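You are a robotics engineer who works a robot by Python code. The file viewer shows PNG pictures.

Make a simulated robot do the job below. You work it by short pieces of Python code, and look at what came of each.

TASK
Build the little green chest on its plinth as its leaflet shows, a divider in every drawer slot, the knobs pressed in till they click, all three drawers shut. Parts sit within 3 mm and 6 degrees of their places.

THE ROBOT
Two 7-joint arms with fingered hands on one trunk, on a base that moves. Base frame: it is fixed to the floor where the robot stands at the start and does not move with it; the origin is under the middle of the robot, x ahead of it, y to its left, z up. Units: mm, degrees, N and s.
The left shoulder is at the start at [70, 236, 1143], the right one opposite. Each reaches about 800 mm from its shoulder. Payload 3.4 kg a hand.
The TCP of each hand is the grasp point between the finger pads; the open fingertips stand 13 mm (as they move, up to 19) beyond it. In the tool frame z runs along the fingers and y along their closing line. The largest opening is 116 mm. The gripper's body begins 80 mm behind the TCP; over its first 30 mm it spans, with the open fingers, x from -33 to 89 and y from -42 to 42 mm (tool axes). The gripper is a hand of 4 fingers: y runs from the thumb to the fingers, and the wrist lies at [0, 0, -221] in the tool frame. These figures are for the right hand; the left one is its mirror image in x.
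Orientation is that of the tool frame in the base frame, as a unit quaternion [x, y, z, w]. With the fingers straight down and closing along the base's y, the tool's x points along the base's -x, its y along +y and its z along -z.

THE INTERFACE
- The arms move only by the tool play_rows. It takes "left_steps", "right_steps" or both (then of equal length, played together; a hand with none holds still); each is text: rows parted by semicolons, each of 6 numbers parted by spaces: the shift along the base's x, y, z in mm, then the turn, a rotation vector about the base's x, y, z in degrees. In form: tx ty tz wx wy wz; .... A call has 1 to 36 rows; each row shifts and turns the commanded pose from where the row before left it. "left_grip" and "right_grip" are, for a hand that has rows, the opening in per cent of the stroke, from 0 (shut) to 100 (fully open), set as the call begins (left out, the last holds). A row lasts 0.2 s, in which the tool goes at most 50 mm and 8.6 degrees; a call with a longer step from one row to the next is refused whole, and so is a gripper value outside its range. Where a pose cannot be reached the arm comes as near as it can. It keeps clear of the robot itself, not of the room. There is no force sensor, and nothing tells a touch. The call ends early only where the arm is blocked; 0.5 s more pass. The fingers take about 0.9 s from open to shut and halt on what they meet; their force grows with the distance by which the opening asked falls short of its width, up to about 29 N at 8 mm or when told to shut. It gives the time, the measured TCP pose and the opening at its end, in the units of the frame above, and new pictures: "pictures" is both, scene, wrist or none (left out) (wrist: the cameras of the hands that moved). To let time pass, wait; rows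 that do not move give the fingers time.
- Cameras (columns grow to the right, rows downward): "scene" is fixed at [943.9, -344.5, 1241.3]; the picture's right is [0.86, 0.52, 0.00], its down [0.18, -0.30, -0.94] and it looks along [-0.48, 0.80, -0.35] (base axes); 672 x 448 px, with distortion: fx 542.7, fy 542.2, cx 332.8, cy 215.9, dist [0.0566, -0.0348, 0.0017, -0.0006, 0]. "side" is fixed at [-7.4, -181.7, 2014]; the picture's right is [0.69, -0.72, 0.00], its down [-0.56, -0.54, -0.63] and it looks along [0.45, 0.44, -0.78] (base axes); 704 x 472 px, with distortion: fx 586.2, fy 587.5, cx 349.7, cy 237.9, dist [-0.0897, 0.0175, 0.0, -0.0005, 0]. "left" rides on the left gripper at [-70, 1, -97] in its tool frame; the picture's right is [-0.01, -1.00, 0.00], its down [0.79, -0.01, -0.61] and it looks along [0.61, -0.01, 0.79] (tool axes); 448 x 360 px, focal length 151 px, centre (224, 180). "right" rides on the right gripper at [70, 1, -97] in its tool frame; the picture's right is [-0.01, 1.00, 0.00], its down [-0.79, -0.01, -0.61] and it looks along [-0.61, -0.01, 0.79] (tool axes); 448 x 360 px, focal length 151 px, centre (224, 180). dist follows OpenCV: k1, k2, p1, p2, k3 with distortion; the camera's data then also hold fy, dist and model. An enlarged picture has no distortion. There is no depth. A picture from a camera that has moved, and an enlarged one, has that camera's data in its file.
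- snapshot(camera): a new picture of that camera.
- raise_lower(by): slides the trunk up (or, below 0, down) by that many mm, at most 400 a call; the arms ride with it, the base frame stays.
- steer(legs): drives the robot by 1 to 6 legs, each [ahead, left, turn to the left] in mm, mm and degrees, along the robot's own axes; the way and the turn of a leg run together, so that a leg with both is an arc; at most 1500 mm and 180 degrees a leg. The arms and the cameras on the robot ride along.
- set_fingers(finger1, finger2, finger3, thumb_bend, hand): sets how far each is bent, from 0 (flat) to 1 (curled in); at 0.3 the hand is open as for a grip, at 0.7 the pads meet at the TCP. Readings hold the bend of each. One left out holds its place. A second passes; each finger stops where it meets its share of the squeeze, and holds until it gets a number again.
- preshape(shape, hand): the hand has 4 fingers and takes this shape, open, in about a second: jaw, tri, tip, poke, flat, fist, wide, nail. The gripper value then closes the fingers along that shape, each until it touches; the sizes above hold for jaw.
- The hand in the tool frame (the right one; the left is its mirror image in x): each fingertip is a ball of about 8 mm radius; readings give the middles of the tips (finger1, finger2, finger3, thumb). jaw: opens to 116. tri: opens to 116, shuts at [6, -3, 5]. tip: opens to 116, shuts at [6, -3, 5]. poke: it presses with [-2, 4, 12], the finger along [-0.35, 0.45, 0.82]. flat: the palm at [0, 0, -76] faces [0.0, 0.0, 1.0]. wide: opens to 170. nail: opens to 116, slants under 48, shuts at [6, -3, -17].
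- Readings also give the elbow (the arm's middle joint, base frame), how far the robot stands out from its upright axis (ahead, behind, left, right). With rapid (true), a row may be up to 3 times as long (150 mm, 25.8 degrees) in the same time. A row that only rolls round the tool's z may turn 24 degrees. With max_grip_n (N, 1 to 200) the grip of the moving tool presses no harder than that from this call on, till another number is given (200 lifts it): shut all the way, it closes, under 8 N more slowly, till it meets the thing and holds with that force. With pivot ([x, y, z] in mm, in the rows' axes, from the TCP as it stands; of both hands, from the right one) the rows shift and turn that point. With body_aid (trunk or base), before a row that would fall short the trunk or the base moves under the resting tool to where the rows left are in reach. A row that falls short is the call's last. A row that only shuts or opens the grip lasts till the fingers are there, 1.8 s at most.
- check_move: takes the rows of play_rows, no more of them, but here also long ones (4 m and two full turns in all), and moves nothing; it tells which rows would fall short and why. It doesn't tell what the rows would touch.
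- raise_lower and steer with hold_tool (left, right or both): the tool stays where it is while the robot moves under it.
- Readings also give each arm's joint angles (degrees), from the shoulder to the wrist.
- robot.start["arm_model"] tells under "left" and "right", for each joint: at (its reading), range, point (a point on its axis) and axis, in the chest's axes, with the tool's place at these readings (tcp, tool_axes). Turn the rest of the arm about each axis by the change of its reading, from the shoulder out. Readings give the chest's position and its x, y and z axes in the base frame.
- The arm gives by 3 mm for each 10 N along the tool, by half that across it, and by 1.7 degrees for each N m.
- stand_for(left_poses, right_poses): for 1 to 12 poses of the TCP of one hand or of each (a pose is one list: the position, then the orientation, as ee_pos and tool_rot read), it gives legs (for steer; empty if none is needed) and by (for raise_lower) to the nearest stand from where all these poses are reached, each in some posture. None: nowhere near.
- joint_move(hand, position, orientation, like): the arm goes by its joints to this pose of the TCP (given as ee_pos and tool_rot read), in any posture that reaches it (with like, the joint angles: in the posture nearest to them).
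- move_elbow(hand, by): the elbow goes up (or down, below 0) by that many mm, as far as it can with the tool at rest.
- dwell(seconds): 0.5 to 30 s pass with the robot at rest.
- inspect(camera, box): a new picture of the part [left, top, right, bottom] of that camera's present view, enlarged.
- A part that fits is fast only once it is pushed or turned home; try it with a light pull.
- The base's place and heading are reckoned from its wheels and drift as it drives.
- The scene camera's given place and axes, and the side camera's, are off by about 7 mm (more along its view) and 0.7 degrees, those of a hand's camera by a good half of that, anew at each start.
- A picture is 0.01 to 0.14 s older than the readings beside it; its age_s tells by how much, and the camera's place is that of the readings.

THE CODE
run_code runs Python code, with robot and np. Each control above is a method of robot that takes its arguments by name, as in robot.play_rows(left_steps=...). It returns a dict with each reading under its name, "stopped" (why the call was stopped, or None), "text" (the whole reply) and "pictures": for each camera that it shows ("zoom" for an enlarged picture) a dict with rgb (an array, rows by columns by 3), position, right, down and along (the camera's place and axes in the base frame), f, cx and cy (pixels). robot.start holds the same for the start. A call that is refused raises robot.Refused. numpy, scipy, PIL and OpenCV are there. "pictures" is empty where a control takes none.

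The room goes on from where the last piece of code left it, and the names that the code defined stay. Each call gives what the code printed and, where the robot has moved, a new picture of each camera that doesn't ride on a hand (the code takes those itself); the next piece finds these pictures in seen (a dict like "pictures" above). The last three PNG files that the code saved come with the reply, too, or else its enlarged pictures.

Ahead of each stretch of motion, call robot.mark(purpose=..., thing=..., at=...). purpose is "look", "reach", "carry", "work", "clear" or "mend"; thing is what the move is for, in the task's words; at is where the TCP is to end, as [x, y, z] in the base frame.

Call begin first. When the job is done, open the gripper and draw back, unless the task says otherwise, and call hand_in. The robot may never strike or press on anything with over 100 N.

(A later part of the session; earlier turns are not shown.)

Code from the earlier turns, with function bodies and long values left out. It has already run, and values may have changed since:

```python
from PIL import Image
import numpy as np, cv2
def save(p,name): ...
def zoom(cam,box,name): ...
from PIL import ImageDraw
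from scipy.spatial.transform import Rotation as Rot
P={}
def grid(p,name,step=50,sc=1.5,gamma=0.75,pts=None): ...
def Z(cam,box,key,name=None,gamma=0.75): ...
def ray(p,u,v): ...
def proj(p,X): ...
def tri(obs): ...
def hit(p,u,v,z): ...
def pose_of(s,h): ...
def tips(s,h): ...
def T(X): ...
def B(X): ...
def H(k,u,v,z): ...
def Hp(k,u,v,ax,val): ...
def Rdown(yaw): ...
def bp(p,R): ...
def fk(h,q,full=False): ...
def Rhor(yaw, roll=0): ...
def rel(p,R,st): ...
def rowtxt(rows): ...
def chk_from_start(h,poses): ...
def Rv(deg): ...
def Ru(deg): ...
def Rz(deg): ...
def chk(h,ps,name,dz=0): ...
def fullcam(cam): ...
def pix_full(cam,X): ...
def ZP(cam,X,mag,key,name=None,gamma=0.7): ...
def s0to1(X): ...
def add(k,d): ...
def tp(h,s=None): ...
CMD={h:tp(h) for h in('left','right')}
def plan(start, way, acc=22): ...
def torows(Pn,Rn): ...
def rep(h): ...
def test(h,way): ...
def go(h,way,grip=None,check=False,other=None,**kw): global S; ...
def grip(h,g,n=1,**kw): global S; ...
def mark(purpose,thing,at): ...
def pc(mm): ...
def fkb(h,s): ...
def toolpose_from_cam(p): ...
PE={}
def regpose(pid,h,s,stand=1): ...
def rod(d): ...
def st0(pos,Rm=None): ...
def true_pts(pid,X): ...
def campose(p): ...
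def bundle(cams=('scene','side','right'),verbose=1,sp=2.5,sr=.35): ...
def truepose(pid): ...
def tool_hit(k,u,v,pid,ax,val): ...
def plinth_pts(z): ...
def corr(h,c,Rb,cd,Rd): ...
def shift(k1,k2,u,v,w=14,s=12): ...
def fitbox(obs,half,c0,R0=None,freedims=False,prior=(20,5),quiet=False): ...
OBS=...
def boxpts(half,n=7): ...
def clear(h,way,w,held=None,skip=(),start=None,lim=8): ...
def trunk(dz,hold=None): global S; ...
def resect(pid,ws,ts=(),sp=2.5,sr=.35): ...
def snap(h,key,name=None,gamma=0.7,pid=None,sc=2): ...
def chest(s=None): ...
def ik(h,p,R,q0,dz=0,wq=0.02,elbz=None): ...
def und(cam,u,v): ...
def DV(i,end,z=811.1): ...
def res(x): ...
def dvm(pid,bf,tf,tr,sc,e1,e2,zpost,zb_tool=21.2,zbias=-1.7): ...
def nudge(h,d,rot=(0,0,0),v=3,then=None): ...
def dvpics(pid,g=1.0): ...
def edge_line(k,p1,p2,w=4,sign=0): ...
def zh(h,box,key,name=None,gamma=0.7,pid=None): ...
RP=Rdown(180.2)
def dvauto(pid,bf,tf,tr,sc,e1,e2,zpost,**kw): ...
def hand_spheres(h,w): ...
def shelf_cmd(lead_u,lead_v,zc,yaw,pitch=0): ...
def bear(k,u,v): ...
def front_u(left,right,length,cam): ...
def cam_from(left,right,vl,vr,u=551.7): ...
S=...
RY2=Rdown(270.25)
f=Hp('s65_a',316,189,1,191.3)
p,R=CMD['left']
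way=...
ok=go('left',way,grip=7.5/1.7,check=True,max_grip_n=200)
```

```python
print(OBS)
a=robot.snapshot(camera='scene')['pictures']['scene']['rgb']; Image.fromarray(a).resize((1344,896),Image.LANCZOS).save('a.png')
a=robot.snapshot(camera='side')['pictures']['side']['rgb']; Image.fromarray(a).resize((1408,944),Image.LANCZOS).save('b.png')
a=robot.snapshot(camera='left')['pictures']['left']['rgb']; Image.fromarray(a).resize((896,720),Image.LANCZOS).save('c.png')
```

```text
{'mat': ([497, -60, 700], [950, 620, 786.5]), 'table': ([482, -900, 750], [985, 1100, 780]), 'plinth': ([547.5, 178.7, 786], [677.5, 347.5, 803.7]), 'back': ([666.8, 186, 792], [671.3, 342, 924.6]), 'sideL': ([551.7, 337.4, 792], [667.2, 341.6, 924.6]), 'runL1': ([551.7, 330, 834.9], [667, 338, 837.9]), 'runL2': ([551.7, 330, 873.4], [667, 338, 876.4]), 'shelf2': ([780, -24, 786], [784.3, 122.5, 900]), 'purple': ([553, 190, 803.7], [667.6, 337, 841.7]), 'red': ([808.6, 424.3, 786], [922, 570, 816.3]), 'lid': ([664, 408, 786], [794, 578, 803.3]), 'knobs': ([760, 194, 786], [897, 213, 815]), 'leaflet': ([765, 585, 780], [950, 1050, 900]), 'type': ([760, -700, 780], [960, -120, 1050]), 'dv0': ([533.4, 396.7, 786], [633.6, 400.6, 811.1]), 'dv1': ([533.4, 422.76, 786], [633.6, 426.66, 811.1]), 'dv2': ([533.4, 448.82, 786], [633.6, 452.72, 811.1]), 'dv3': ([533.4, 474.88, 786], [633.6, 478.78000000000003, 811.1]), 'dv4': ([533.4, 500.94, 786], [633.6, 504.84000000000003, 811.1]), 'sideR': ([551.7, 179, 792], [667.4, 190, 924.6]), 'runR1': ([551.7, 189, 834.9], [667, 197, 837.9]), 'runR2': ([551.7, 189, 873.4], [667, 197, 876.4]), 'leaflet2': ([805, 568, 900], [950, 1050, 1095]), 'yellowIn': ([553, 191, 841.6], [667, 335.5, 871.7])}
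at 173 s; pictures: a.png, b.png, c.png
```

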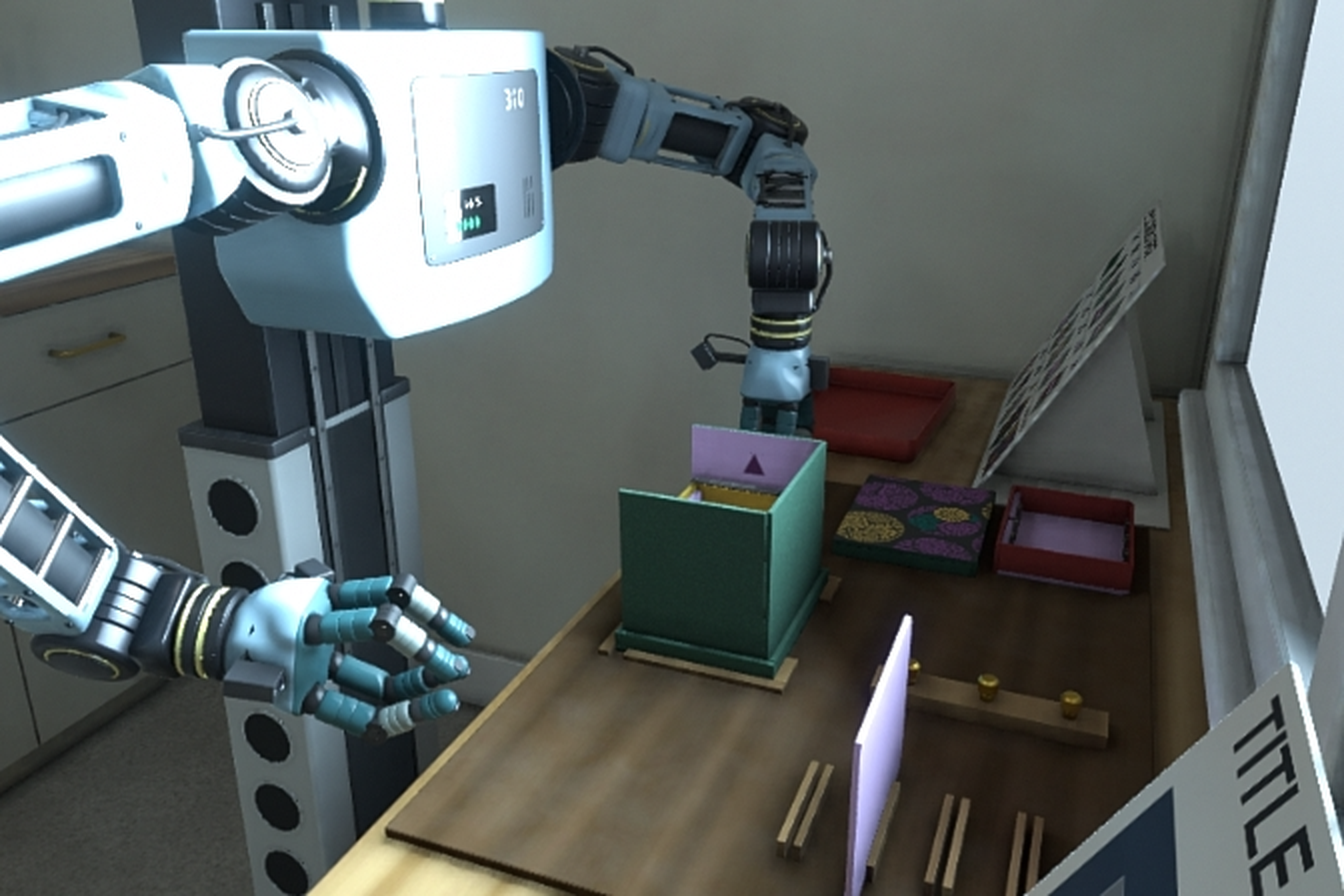

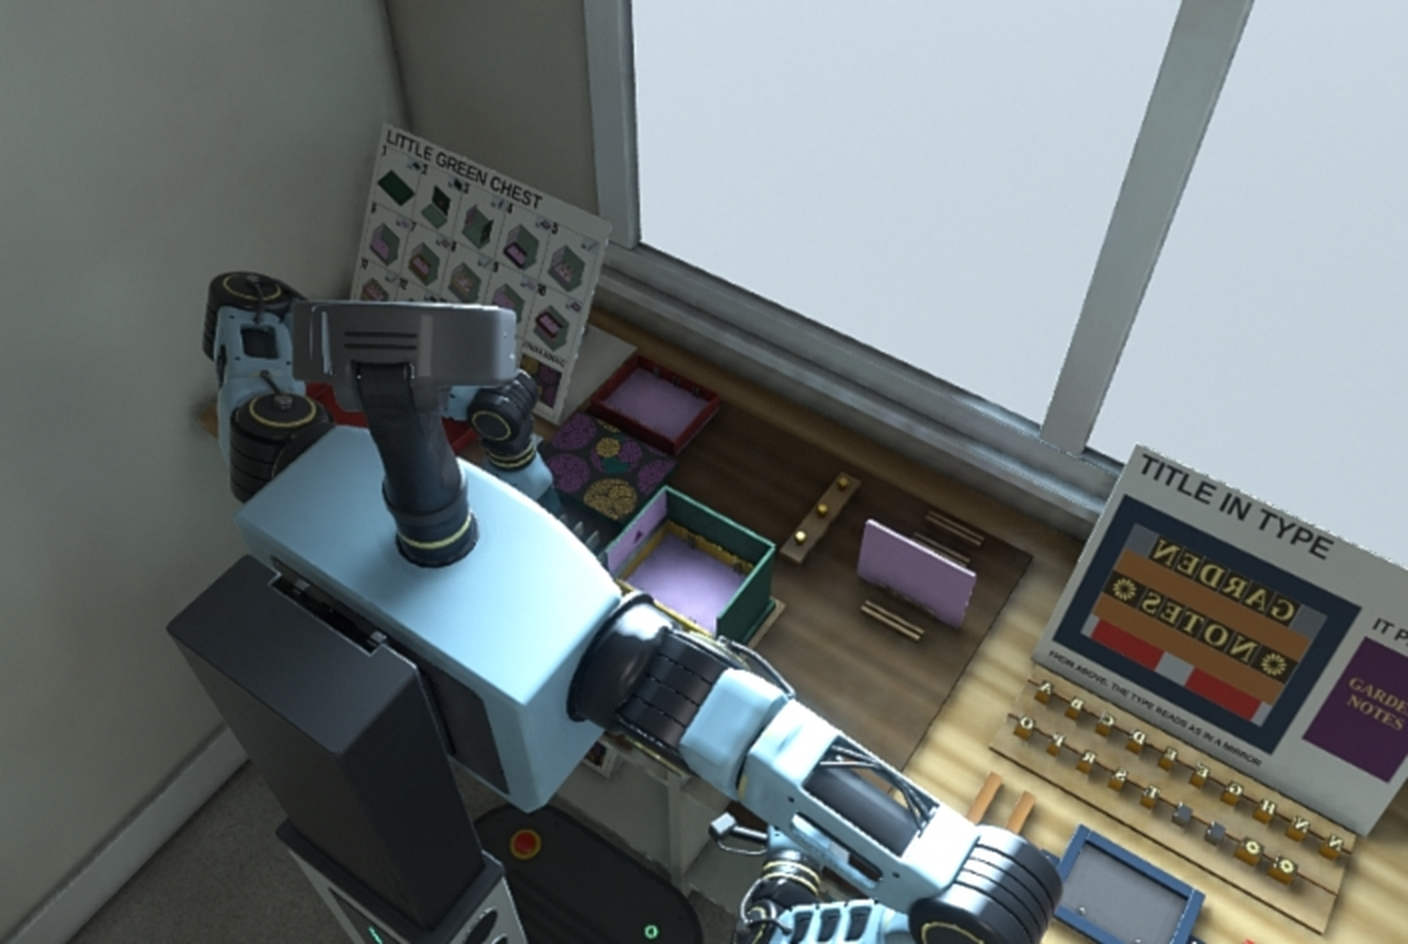

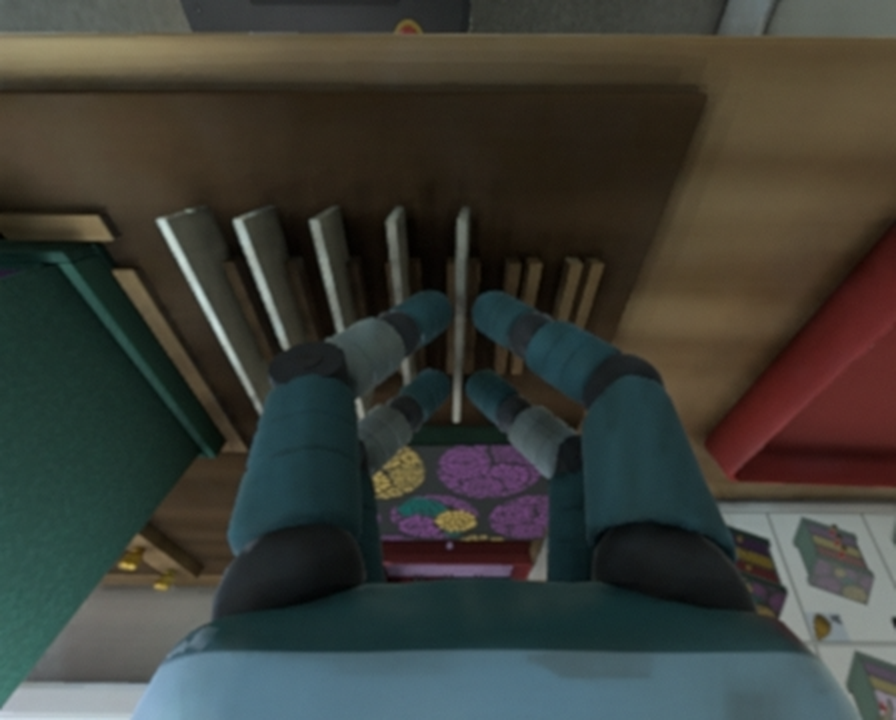

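```python
mark('reach','divider',(584,501.6,810))
go('left',[((584.0,501.6,810),RP,10)])
grip('left',0,n=2,max_grip_n=5)
regpose('L68','left',S); zh('left',[150,80,310,230],'l68_a','a.png',0.8,pid='L68')
```

```text
left t 174.2 tcp [582.31 500.98 810.8 ] err [-1.69 -0.62  0.8 ] rot err [-0.1   0.24 -0.21] w 7.6 q [66.9, 61.7, -97.3, 130.6, 63.3, -76.6, -17.7] elb [ 468.  774. 1115.] chest z 1178.4 
left t 175.8 tcp [582.17 500.7  810.9 ] err [-1.83 -0.9   0.9 ] rot err [-0.1   0.24 -0.21] w 0.5 q [66.9, 61.5, -97.3, 130.5, 63.3, -76.8, -17.5] elb [ 469.  773. 1116.] chest z 1178.4 
tips [[-18.9, 7.0, 4.7], [19.0, 8.5, 3.5], [18.8, -7.9, 5.6], [-18.6, -8.3, 3.4]] bend [0.7, 0.7, 0.7, 0.7]
at 176 s; pictures: scene, side, a.png
```

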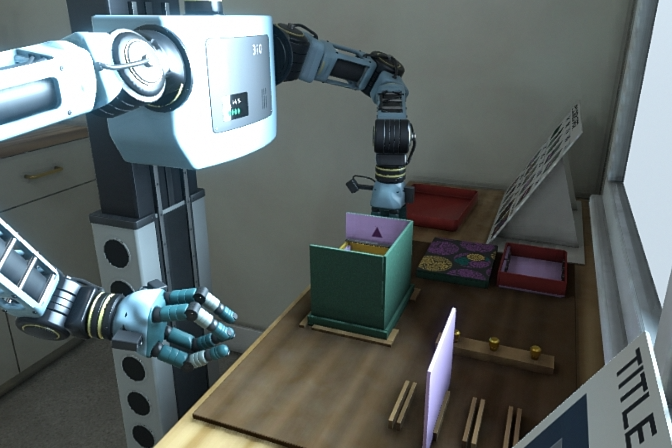

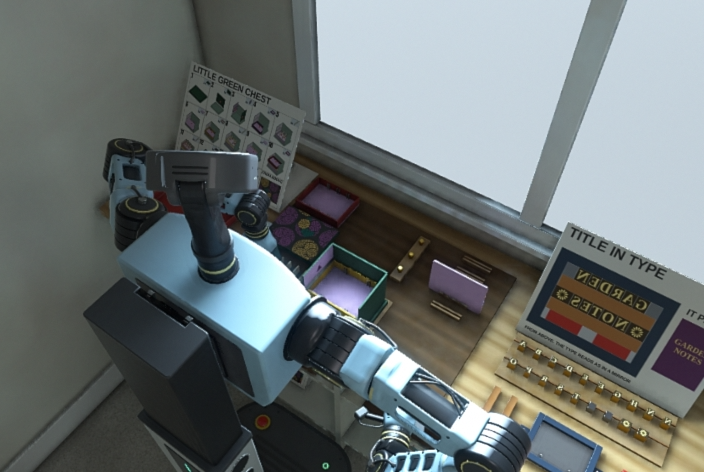

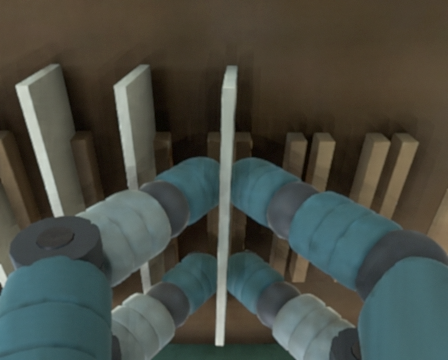

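```python
OBS.pop('dv4',None)
def RDV(t,yaw=179.5,pitch=0.6): return Ru(t)*Rv(pitch)*Rdown(yaw)
p0=CMD['left'][0]; heldD=(np.array([583.5,502.0,799.1]),Rot.identity(),(50,1.5,12))
R10=RDV(10)
way=[(p0+[0,0,16],RP,14,5),(p0+[0,-3,70],RP,40,30),((598,420,962),RDV(4),48,45),((606,286,965),R10,48,25),((608,288,925),R10,30,10),((611.5,292.6,898.8),R10,14)]
clear('left',way,1,held=heldD,skip=('mat',)); test('left',way)
w2=way+[((612.3,293.5,889),R10,5),((612.3,295.2,877),R10,5)]
clear('left',w2,1,skip=('mat','yellowIn'))
clear('left',[((612.3,295.2,878),R10,5)],6,start=(np.array([612.3,295.2,877]),R10),skip=('mat','yellowIn'))
```

```text
12 rows; close: ['hand-dv3 0.5 @0%', 'held-table 7.1 @0%', 'held-back 5.8 @100%', 'held-yellowIn 3.7 @100%']
12 rows
every row is in reach
16 rows; close: ['hand-sideL 2.4 @100%', 'hand-dv3 0.5 @0%']
1 rows; close: ['hand-sideL 0.8 @0%']
at 176 s; pictures: scene, side
```

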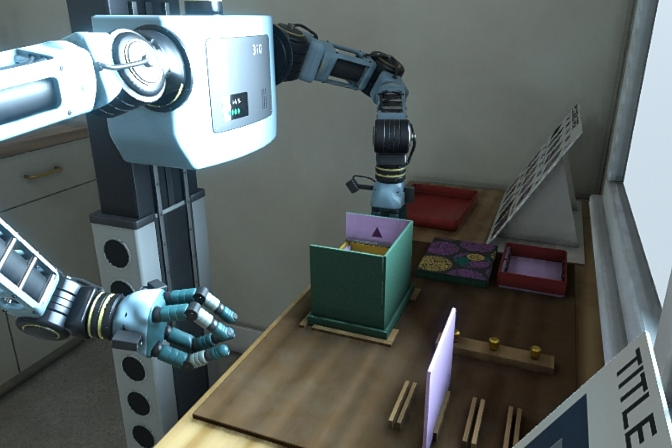

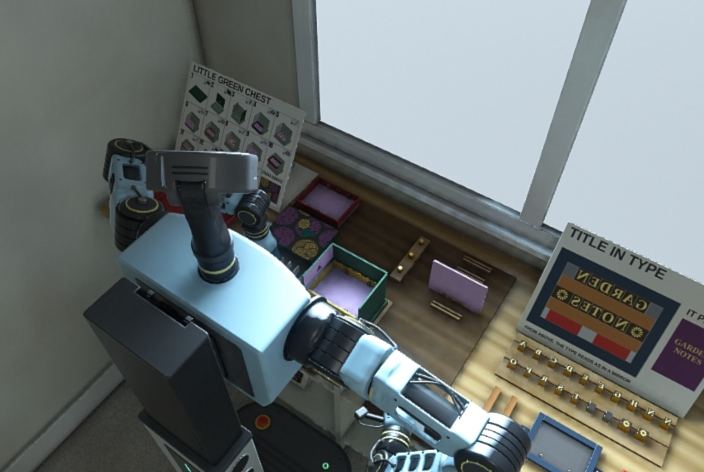

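```python
mark('carry','divider',(612.3,295.2,877))
go('left',way)
regpose('L69','left',S); zh('left',[130,20,330,180],'l69_w','c.png',0.8,pid='L69')
print(proj('l69_w',B(np.array([562.5,297.4,864.9]))))
dvpics('L69')
```

```text
left t 179.1 tcp [610.28 291.81 898.5 ] err [-1.22 -0.79 -0.3 ] rot err [0.19 0.02 0.02] w 0.5 q [84.1, 8.2, -95.5, 101.8, 84.2, -94.9, 3.5] elb [ 601.  556. 1146.] chest z 1177.5 
[219.05 193.29]
at 179 s; pictures: scene, side, c.png, a.png, b.png
```

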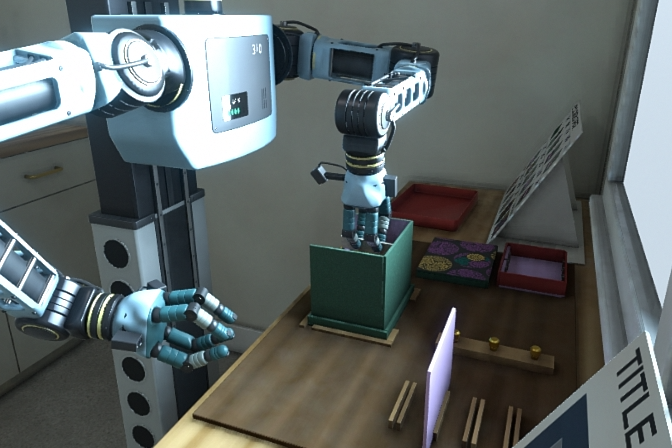

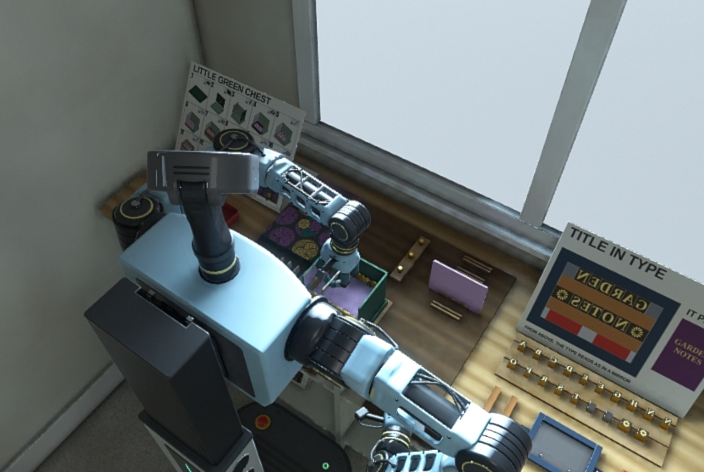

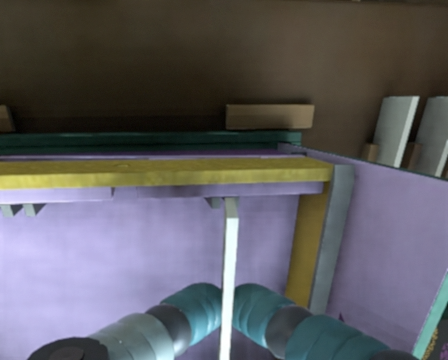

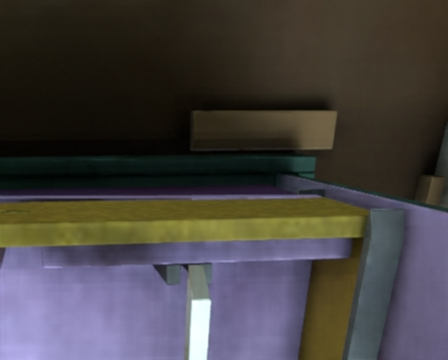

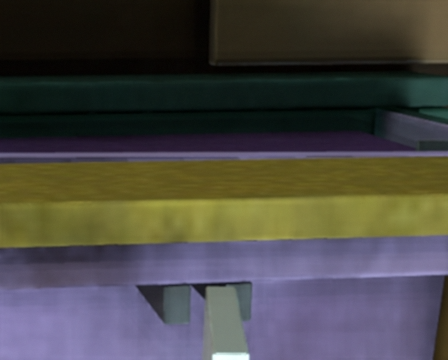

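```python
def big(key,name,box=None,s=2,g=0.8,step=20):
    a=P[key]['rgb']; im=Image.fromarray((255*(a/255.)**g).astype(np.uint8))
    box=box or (0,0,a.shape[1],a.shape[0]); im=im.crop(box).resize(((box[2]-box[0])*s,(box[3]-box[1])*s),Image.BICUBIC); d=ImageDraw.Draw(im)
    for x in range(int(np.ceil(box[0]/step))*step,box[2],step):
        X=(x-box[0]+.5)*s; d.line([X,0,X,8],fill=(255,0,0)); d.text((X+2,8),str(x),fill=(255,255,0))
    for y in range(int(np.ceil(box[1]/step))*step,box[3],step):
        Y=(y-box[1]+.5)*s; d.line([0,Y,8,Y],fill=(255,0,0)); d.text((10,Y-5),str(y),fill=(255,255,0))
    im.save(name)
zh('left',[208,88,258,138],'l69_b',None,pid='L69'); big('l69_b','a.png',(120,90,320,250),4)
zh('left',[190,190,280,250],'l69_c',None,pid='L69'); big('l69_c','b.png',None,2)
zh('left',[180,70,300,166],'l69_a',None,pid='L69'); big('l69_a','c.png',None,2)
```

```text
at 179 s; pictures: a.png, b.png, c.png
```

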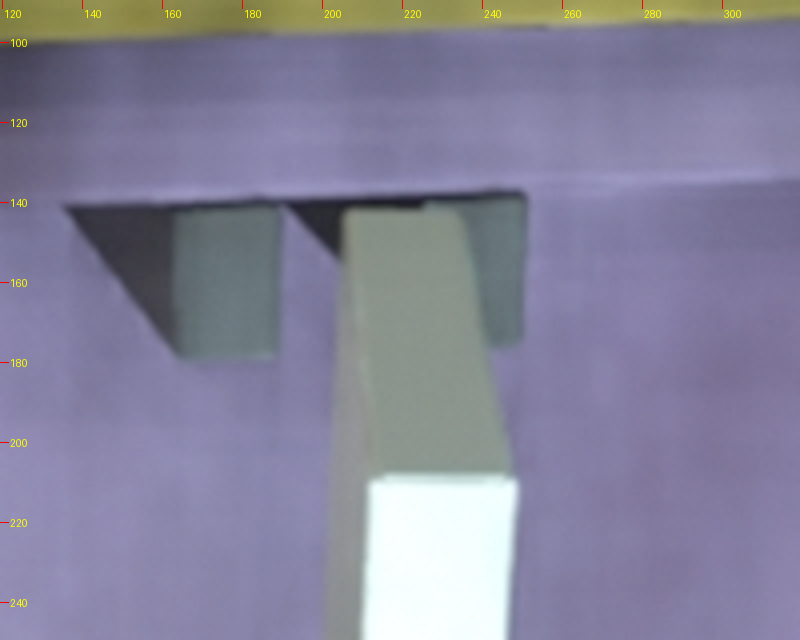

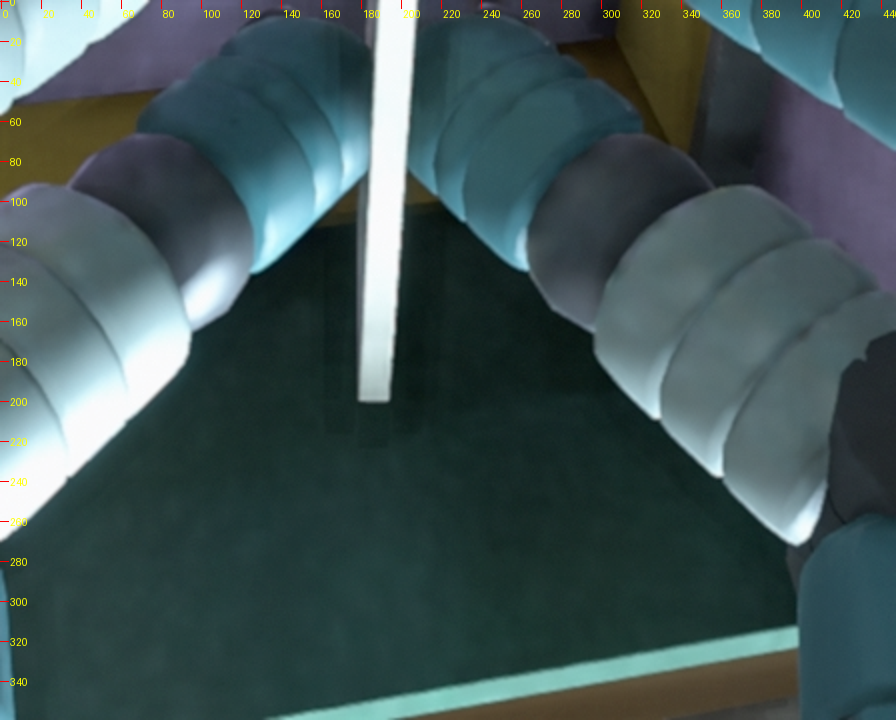

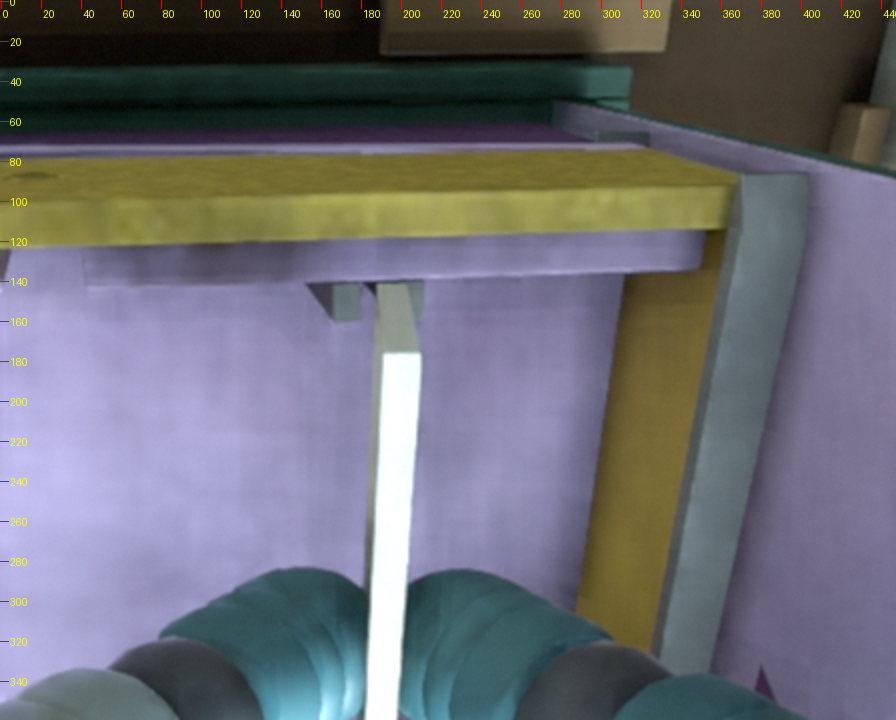

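```python
def dv2(pid,bf,tf,tr,sc,e1,e2,zpost,zb_tool=21.2,zbias=-1.7,auto=True):
    k=pid.lower(); PE[pid]=np.array([0,0,zbias,0,0,0.]); p,R=truepose(pid); ax=R.apply([0,0,1.])
    def onz(key,uv,zt):
        o,d=ray(key,*uv); o=T(o); d=T(d); return o+d*(zt-(o-p)@ax)/(d@ax)
    BF=onz(k+'_b',bf,zb_tool); TF=onz(k+'_b',tf,zb_tool-24); TR=onz(k+'_c',tr,zb_tool-24); SC=H(k+'_b',*sc,zpost)
    a,b=edge_line(k+'_a',e1,e2,w=3) if auto else (e1,e2)
    E1=H(k+'_a',*a,zpost+6.7); E2=H(k+'_a',*b,zpost+6.7)
    yd=np.degrees(np.arctan2(-(E2-E1)[0],(E2-E1)[1])); L=TR-TF; BR=BF+L
    tilt=np.degrees(np.arctan2(BF[1]-TF[1],TF[2]-BF[2]))
    print('BF',BF.round(1),'BR',BR.round(1),'SC',SC.round(1),'len %.1f tilt %.1f drawer yaw %.2f edge u %.1f'%(np.linalg.norm(L),tilt,yd,E1[0]))
    gap=BF[0]-SC[0]; lat=BF[1]-SC[1]; rear=BR[1]-(SC[1]+100*np.radians(yd))
    print('over posts %.1f/%.1f gap u %.2f lat front %.2f rear %.2f yaw %.2f (with yaw .25: %.2f)'%(BF[2]-zpost,BR[2]-zpost,gap,lat,rear,np.degrees((rear-lat)/100),np.degrees(L[1]/100)-.25))
    return BF,BR,SC
BF,BR,SC=dv2('L69',(220,141.5),(230,209),(186,199.5),(207,140),(10,121.8),(345,113.5),864.9)
```

```text
BF [561.2 298.  876.9] BR [662.  295.6 875.4] SC [563.4 299.4 864.9] len 100.8 tilt 10.8 drawer yaw -0.15 edge u 558.0
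over posts 12.0/10.5 gap u -2.11 lat front -1.33 rear -3.54 yaw -1.27 (with yaw .25: -1.67)
at 179 s; pictures: none, as the robot has not moved
```

```python
nudge('left',np.array([2.2,2.5,-1.5]),(0,0,1.4),3,then=(0,0,-5))
def dvp(pid):
    regpose(pid,'left',S); k=pid.lower()
    zh('left',[208,88,258,138],k+'_b',None,pid=pid); big(k+'_b','a.png',(120,70,320,250),4)
    zh('left',[190,190,280,250],k+'_c',None,pid=pid); big(k+'_c','b.png',(100,100,300,260),3)
    zh('left',[180,70,300,166],k+'_a',None,pid=pid); big(k+'_a','c.png',None,2)
dvp('L70')
```

```text
left t 180.5 tcp [612.25 293.31 893.  ] err [-1.45 -1.79  0.7 ] rot err [ 0.21  0.15 -0.22] w 0.5 q [83.5, 8.5, -96.0, 101.2, 83.6, -94.5, 3.9] elb [ 606.  558. 1142.] chest z 1177.5
at 181 s; pictures: scene, side, a.png, b.png, c.png
```

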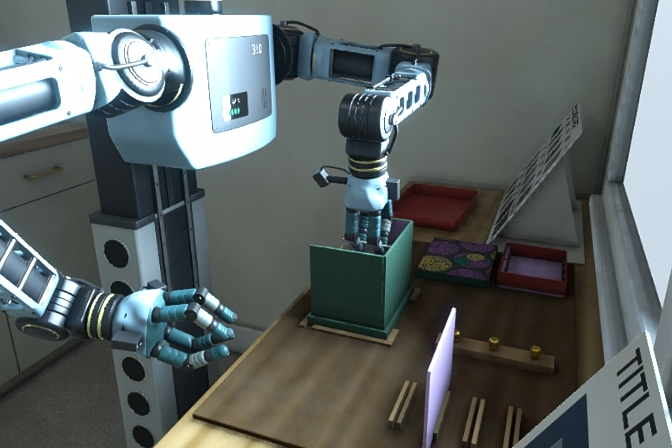

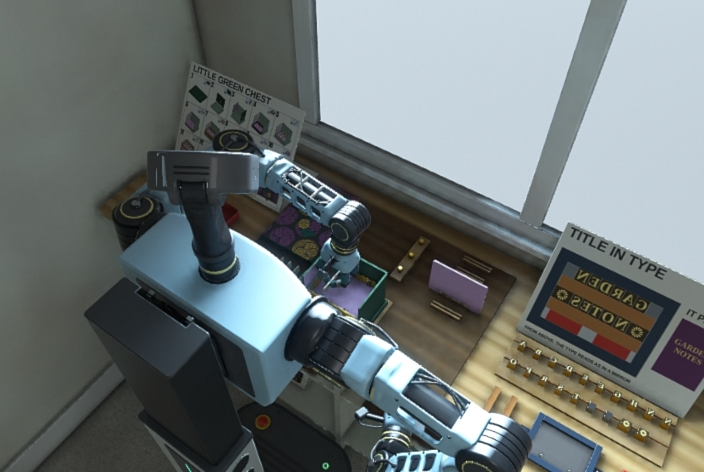

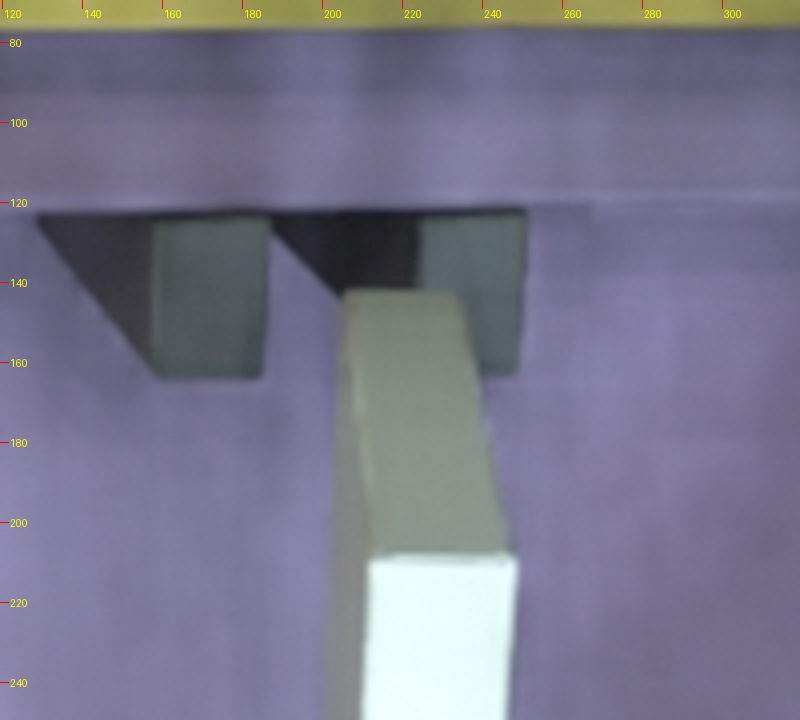

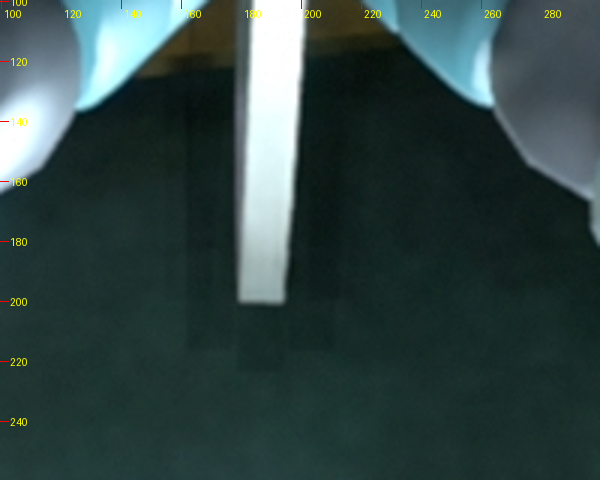

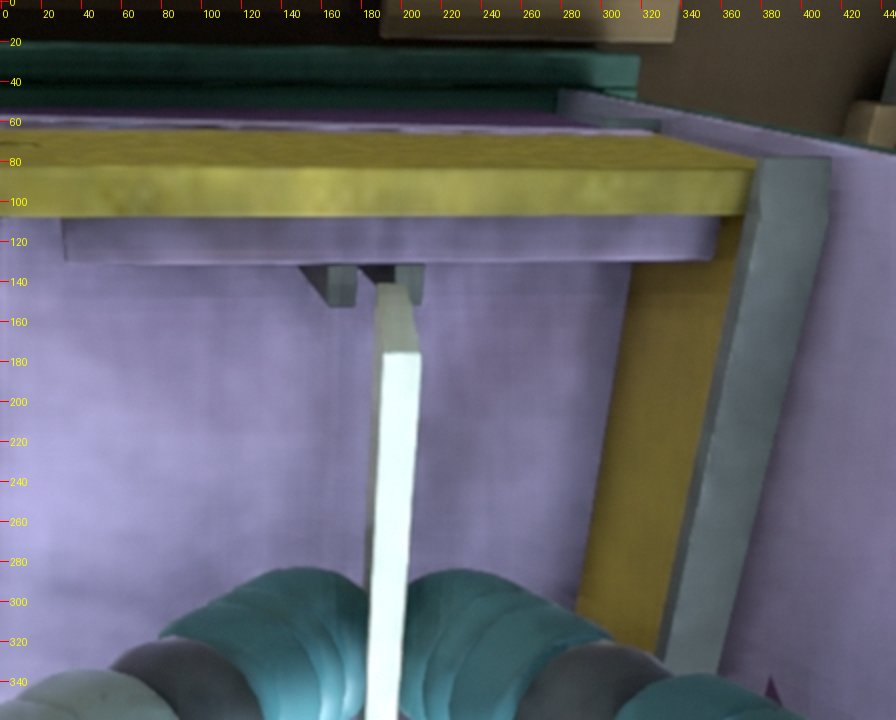

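```python
BF,BR,SC=dv2('L70',(220,141.5),(230,209),(186,199.5),(205.3,122.5),(10,107.5),(345,106.3),864.9)
ZP('side',B(np.array([640,297,870.])),6,'sd','a.png',0.7); big('sd','a.png',None,1,0.7,50)
print([proj('sd',B(np.array(x))).round(0) for x in ([663,297.4,864.9],[663,229.4,864.9])])
```

```text
BF [563.1 298.6 871.5] BR [663.9 298.1 869.7] SC [562.4 298.5 864.9] len 100.8 tilt 10.8 drawer yaw -0.10 edge u 557.2
over posts 6.6/4.8 gap u 0.61 lat front 0.09 rear -0.17 yaw -0.15 (with yaw .25: -0.49)
[array([384., 205.]), array([523., 282.])]
at 181 s; pictures: a.png
```

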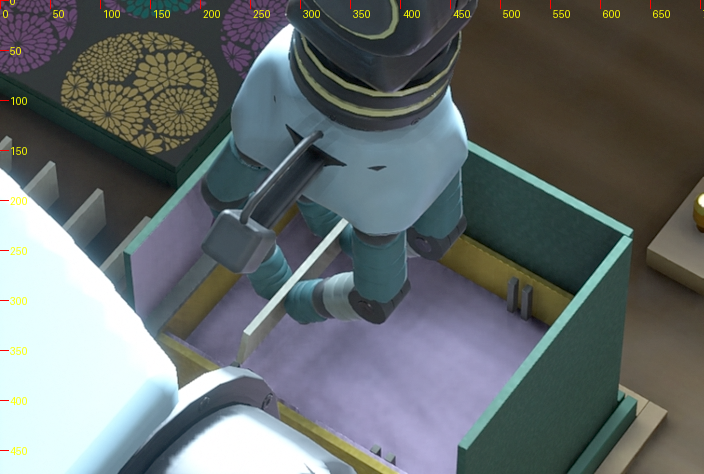

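```python
nudge('left',np.array([0,0.25,-9.0]),(0,0,0.15),4)
dvp('L71')
```

```text
left t 181.6 tcp [612.61 292.44 883.7 ] err [-1.09 -2.91  0.4 ] rot err [ 0.21  0.15 -0.37] w 0.5 q [82.6, 8.4, -96.8, 100.8, 82.6, -93.7, 3.7] elb [ 605.  558. 1141.] chest z 1177.5
at 182 s; pictures: scene, side, a.png, b.png, c.png
```

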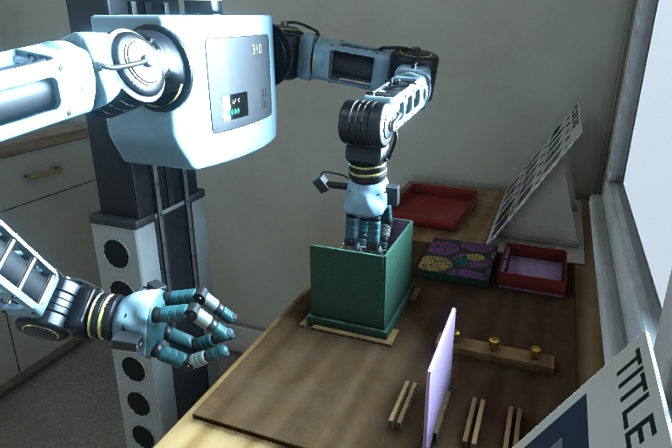

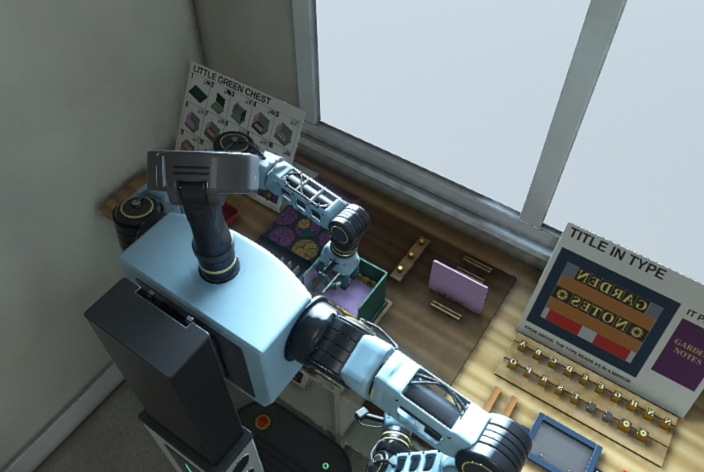

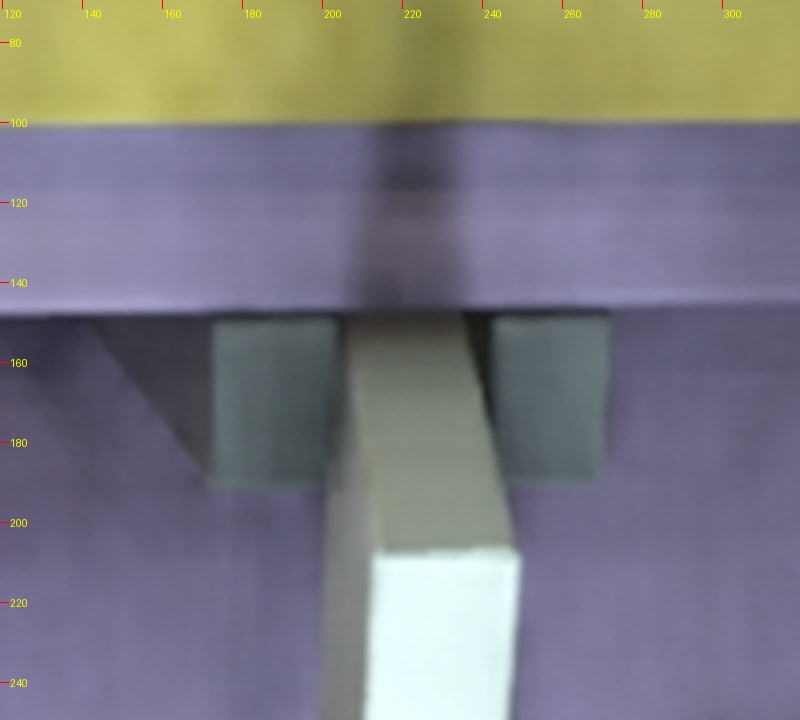

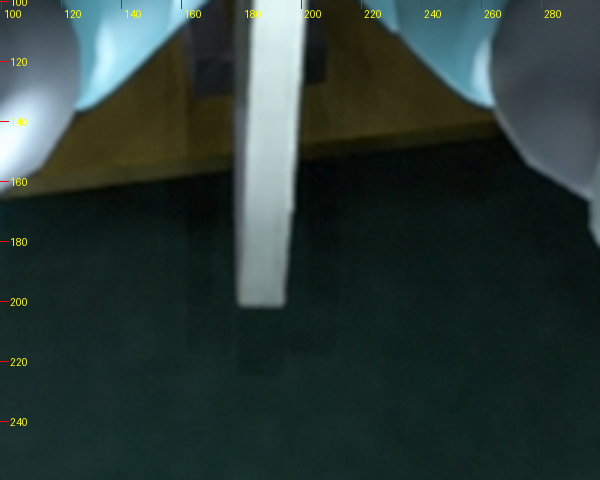

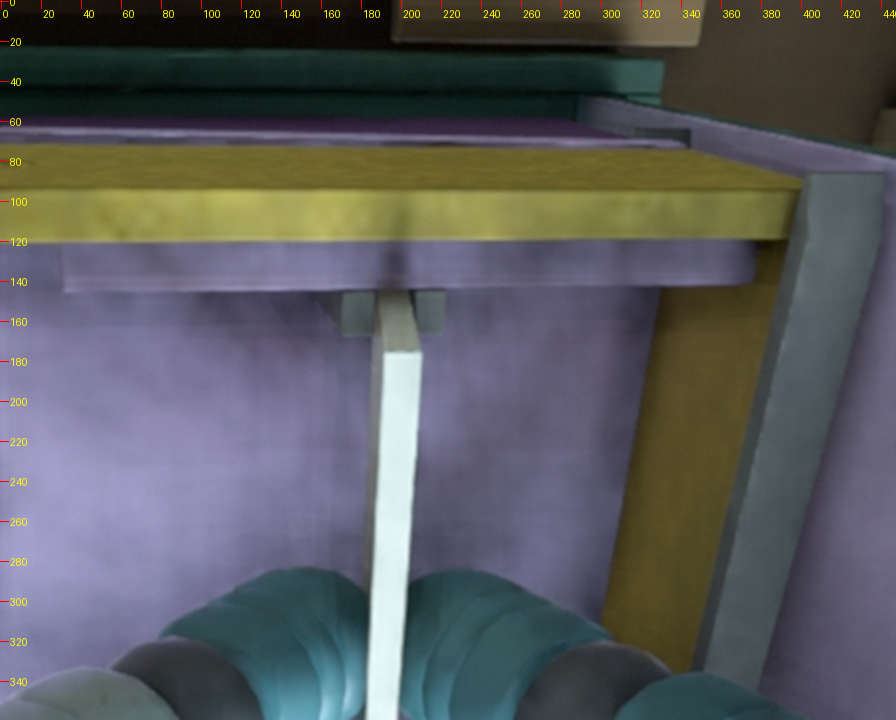

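```python
nudge('left',np.array([0,2.6,-8.0]),(0,0,0),4)
dvp('L72')
```

```text
left t 182.6 tcp [613.06 296.42 875.  ] err [-0.64 -1.53 -0.3 ] rot err [ 0.21  0.04 -0.38] w 0.1 q [81.9, 8.9, -97.6, 101.0, 81.6, -92.9, 3.6] elb [ 600.  561. 1136.] chest z 1177.4
at 183 s; pictures: scene, side, a.png, b.png, c.png
```

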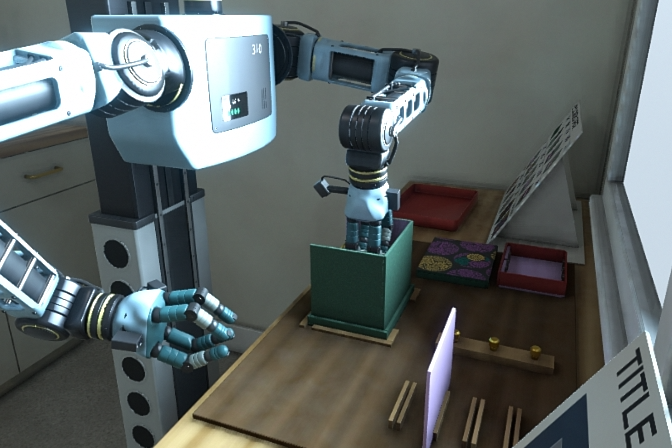

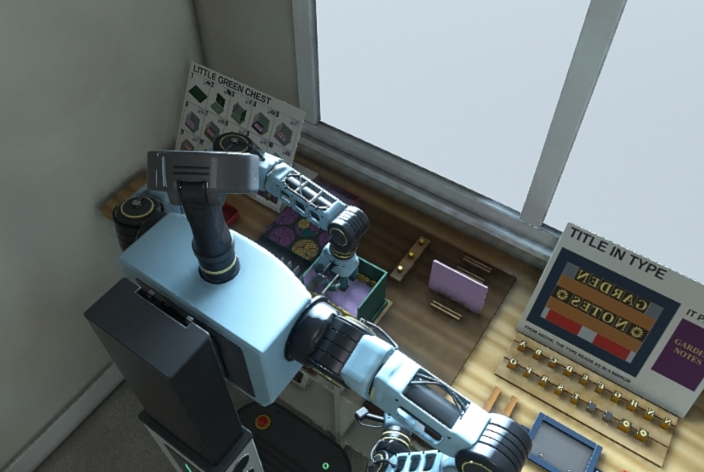

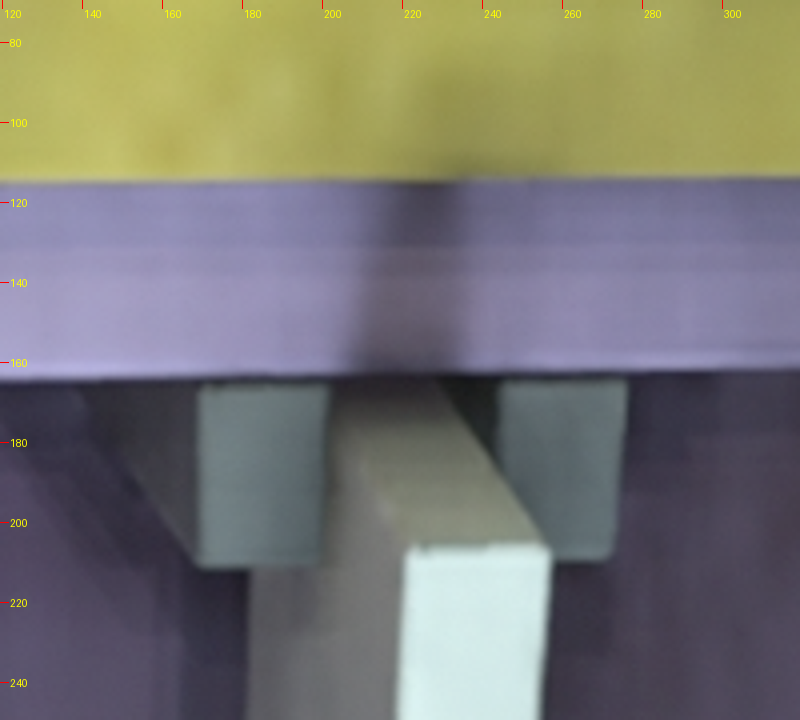

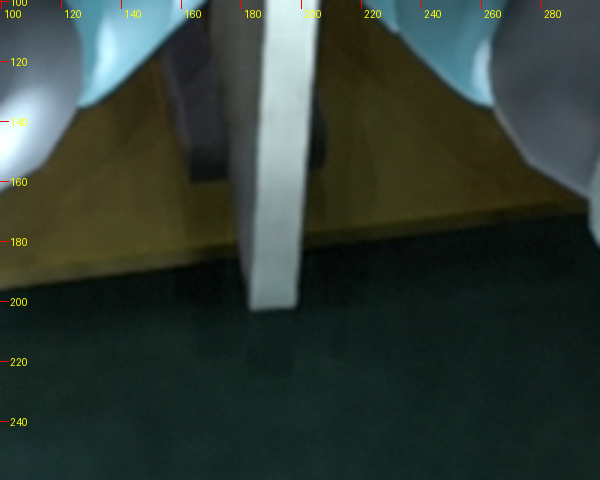

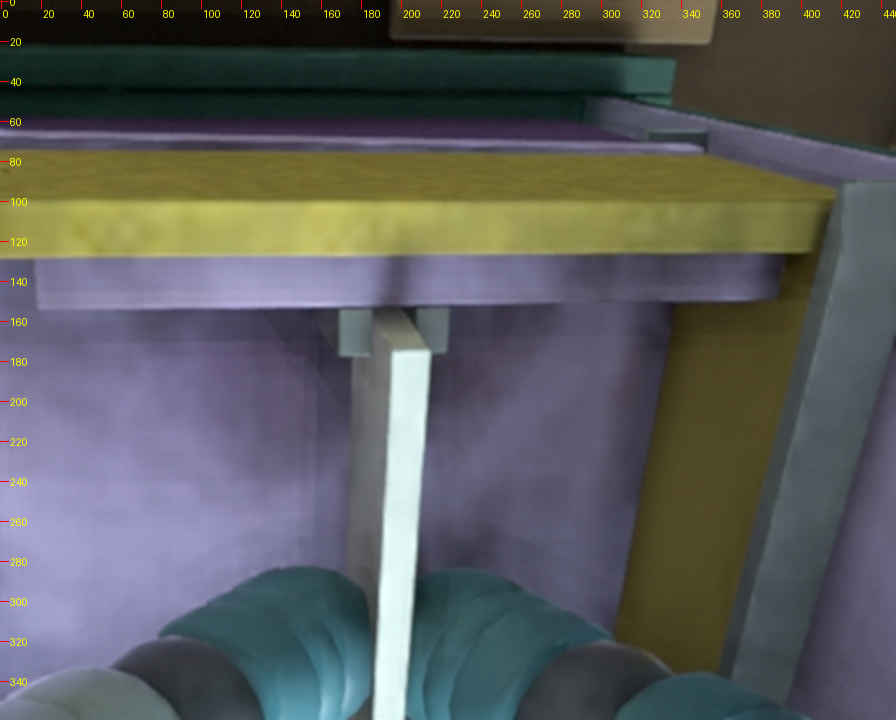

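```python
zh('left',[248,100,448,300],'l72_w',None,pid='L72'); big('l72_w','a.png',None,2,0.7,40)
ZP('scene',B(np.array([612,320,915.])),6,'sc',None); big('sc','b.png',None,1,0.7,50)
for X in ([551.7,337.6,924.5],[667.2,337.6,924.5],[551.7,186,924.5],[667.2,186,924.5]): print(X,proj('sc',B(np.array(X))).round(0))
```

```text
[551.7, 337.6, 924.5] [163. 148.]
[667.2, 337.6, 924.5] [545. 199.]
[551.7, 186, 924.5] [-51. 338.]
[667.2, 186, 924.5] [384. 407.]
at 183 s; pictures: a.png, b.png
```

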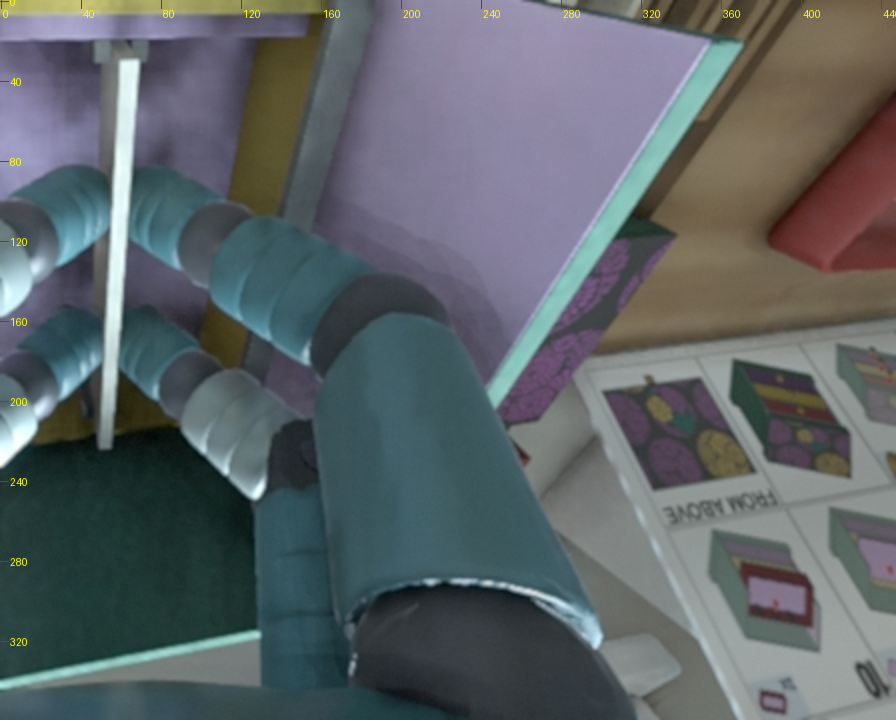

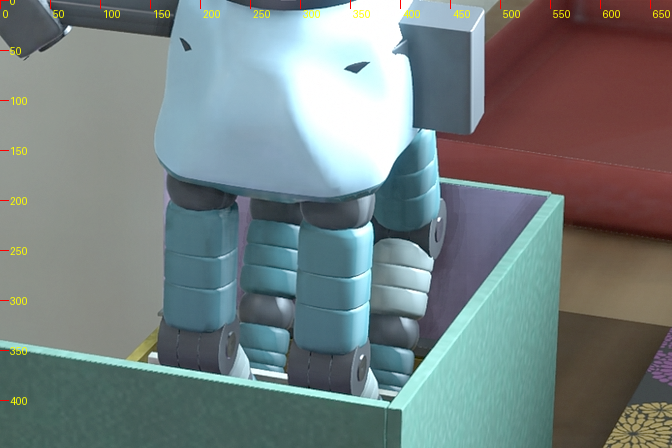

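```python
mark('clear','divider',(606,285,965))
grip('left',3.2,n=1)
dvp('L73')
```

```text
left t 183.7 tcp [612.81 296.77 874.7 ] err [-0.89 -1.18 -0.6 ] rot err [ 0.21  0.15 -0.37] w 4.5 q [81.9, 8.9, -97.6, 101.0, 81.7, -92.9, 3.6] elb [ 600.  559. 1136.] chest z 1177.5 
tips [[-18.9, 10.7, 4.4], [18.7, 10.2, 4.0], [19.4, -9.8, 4.5], [-19.2, -9.9, 4.8]] bend [0.68, 0.69, 0.69, 0.69]
at 184 s; pictures: scene, side, a.png, b.png, c.png
```

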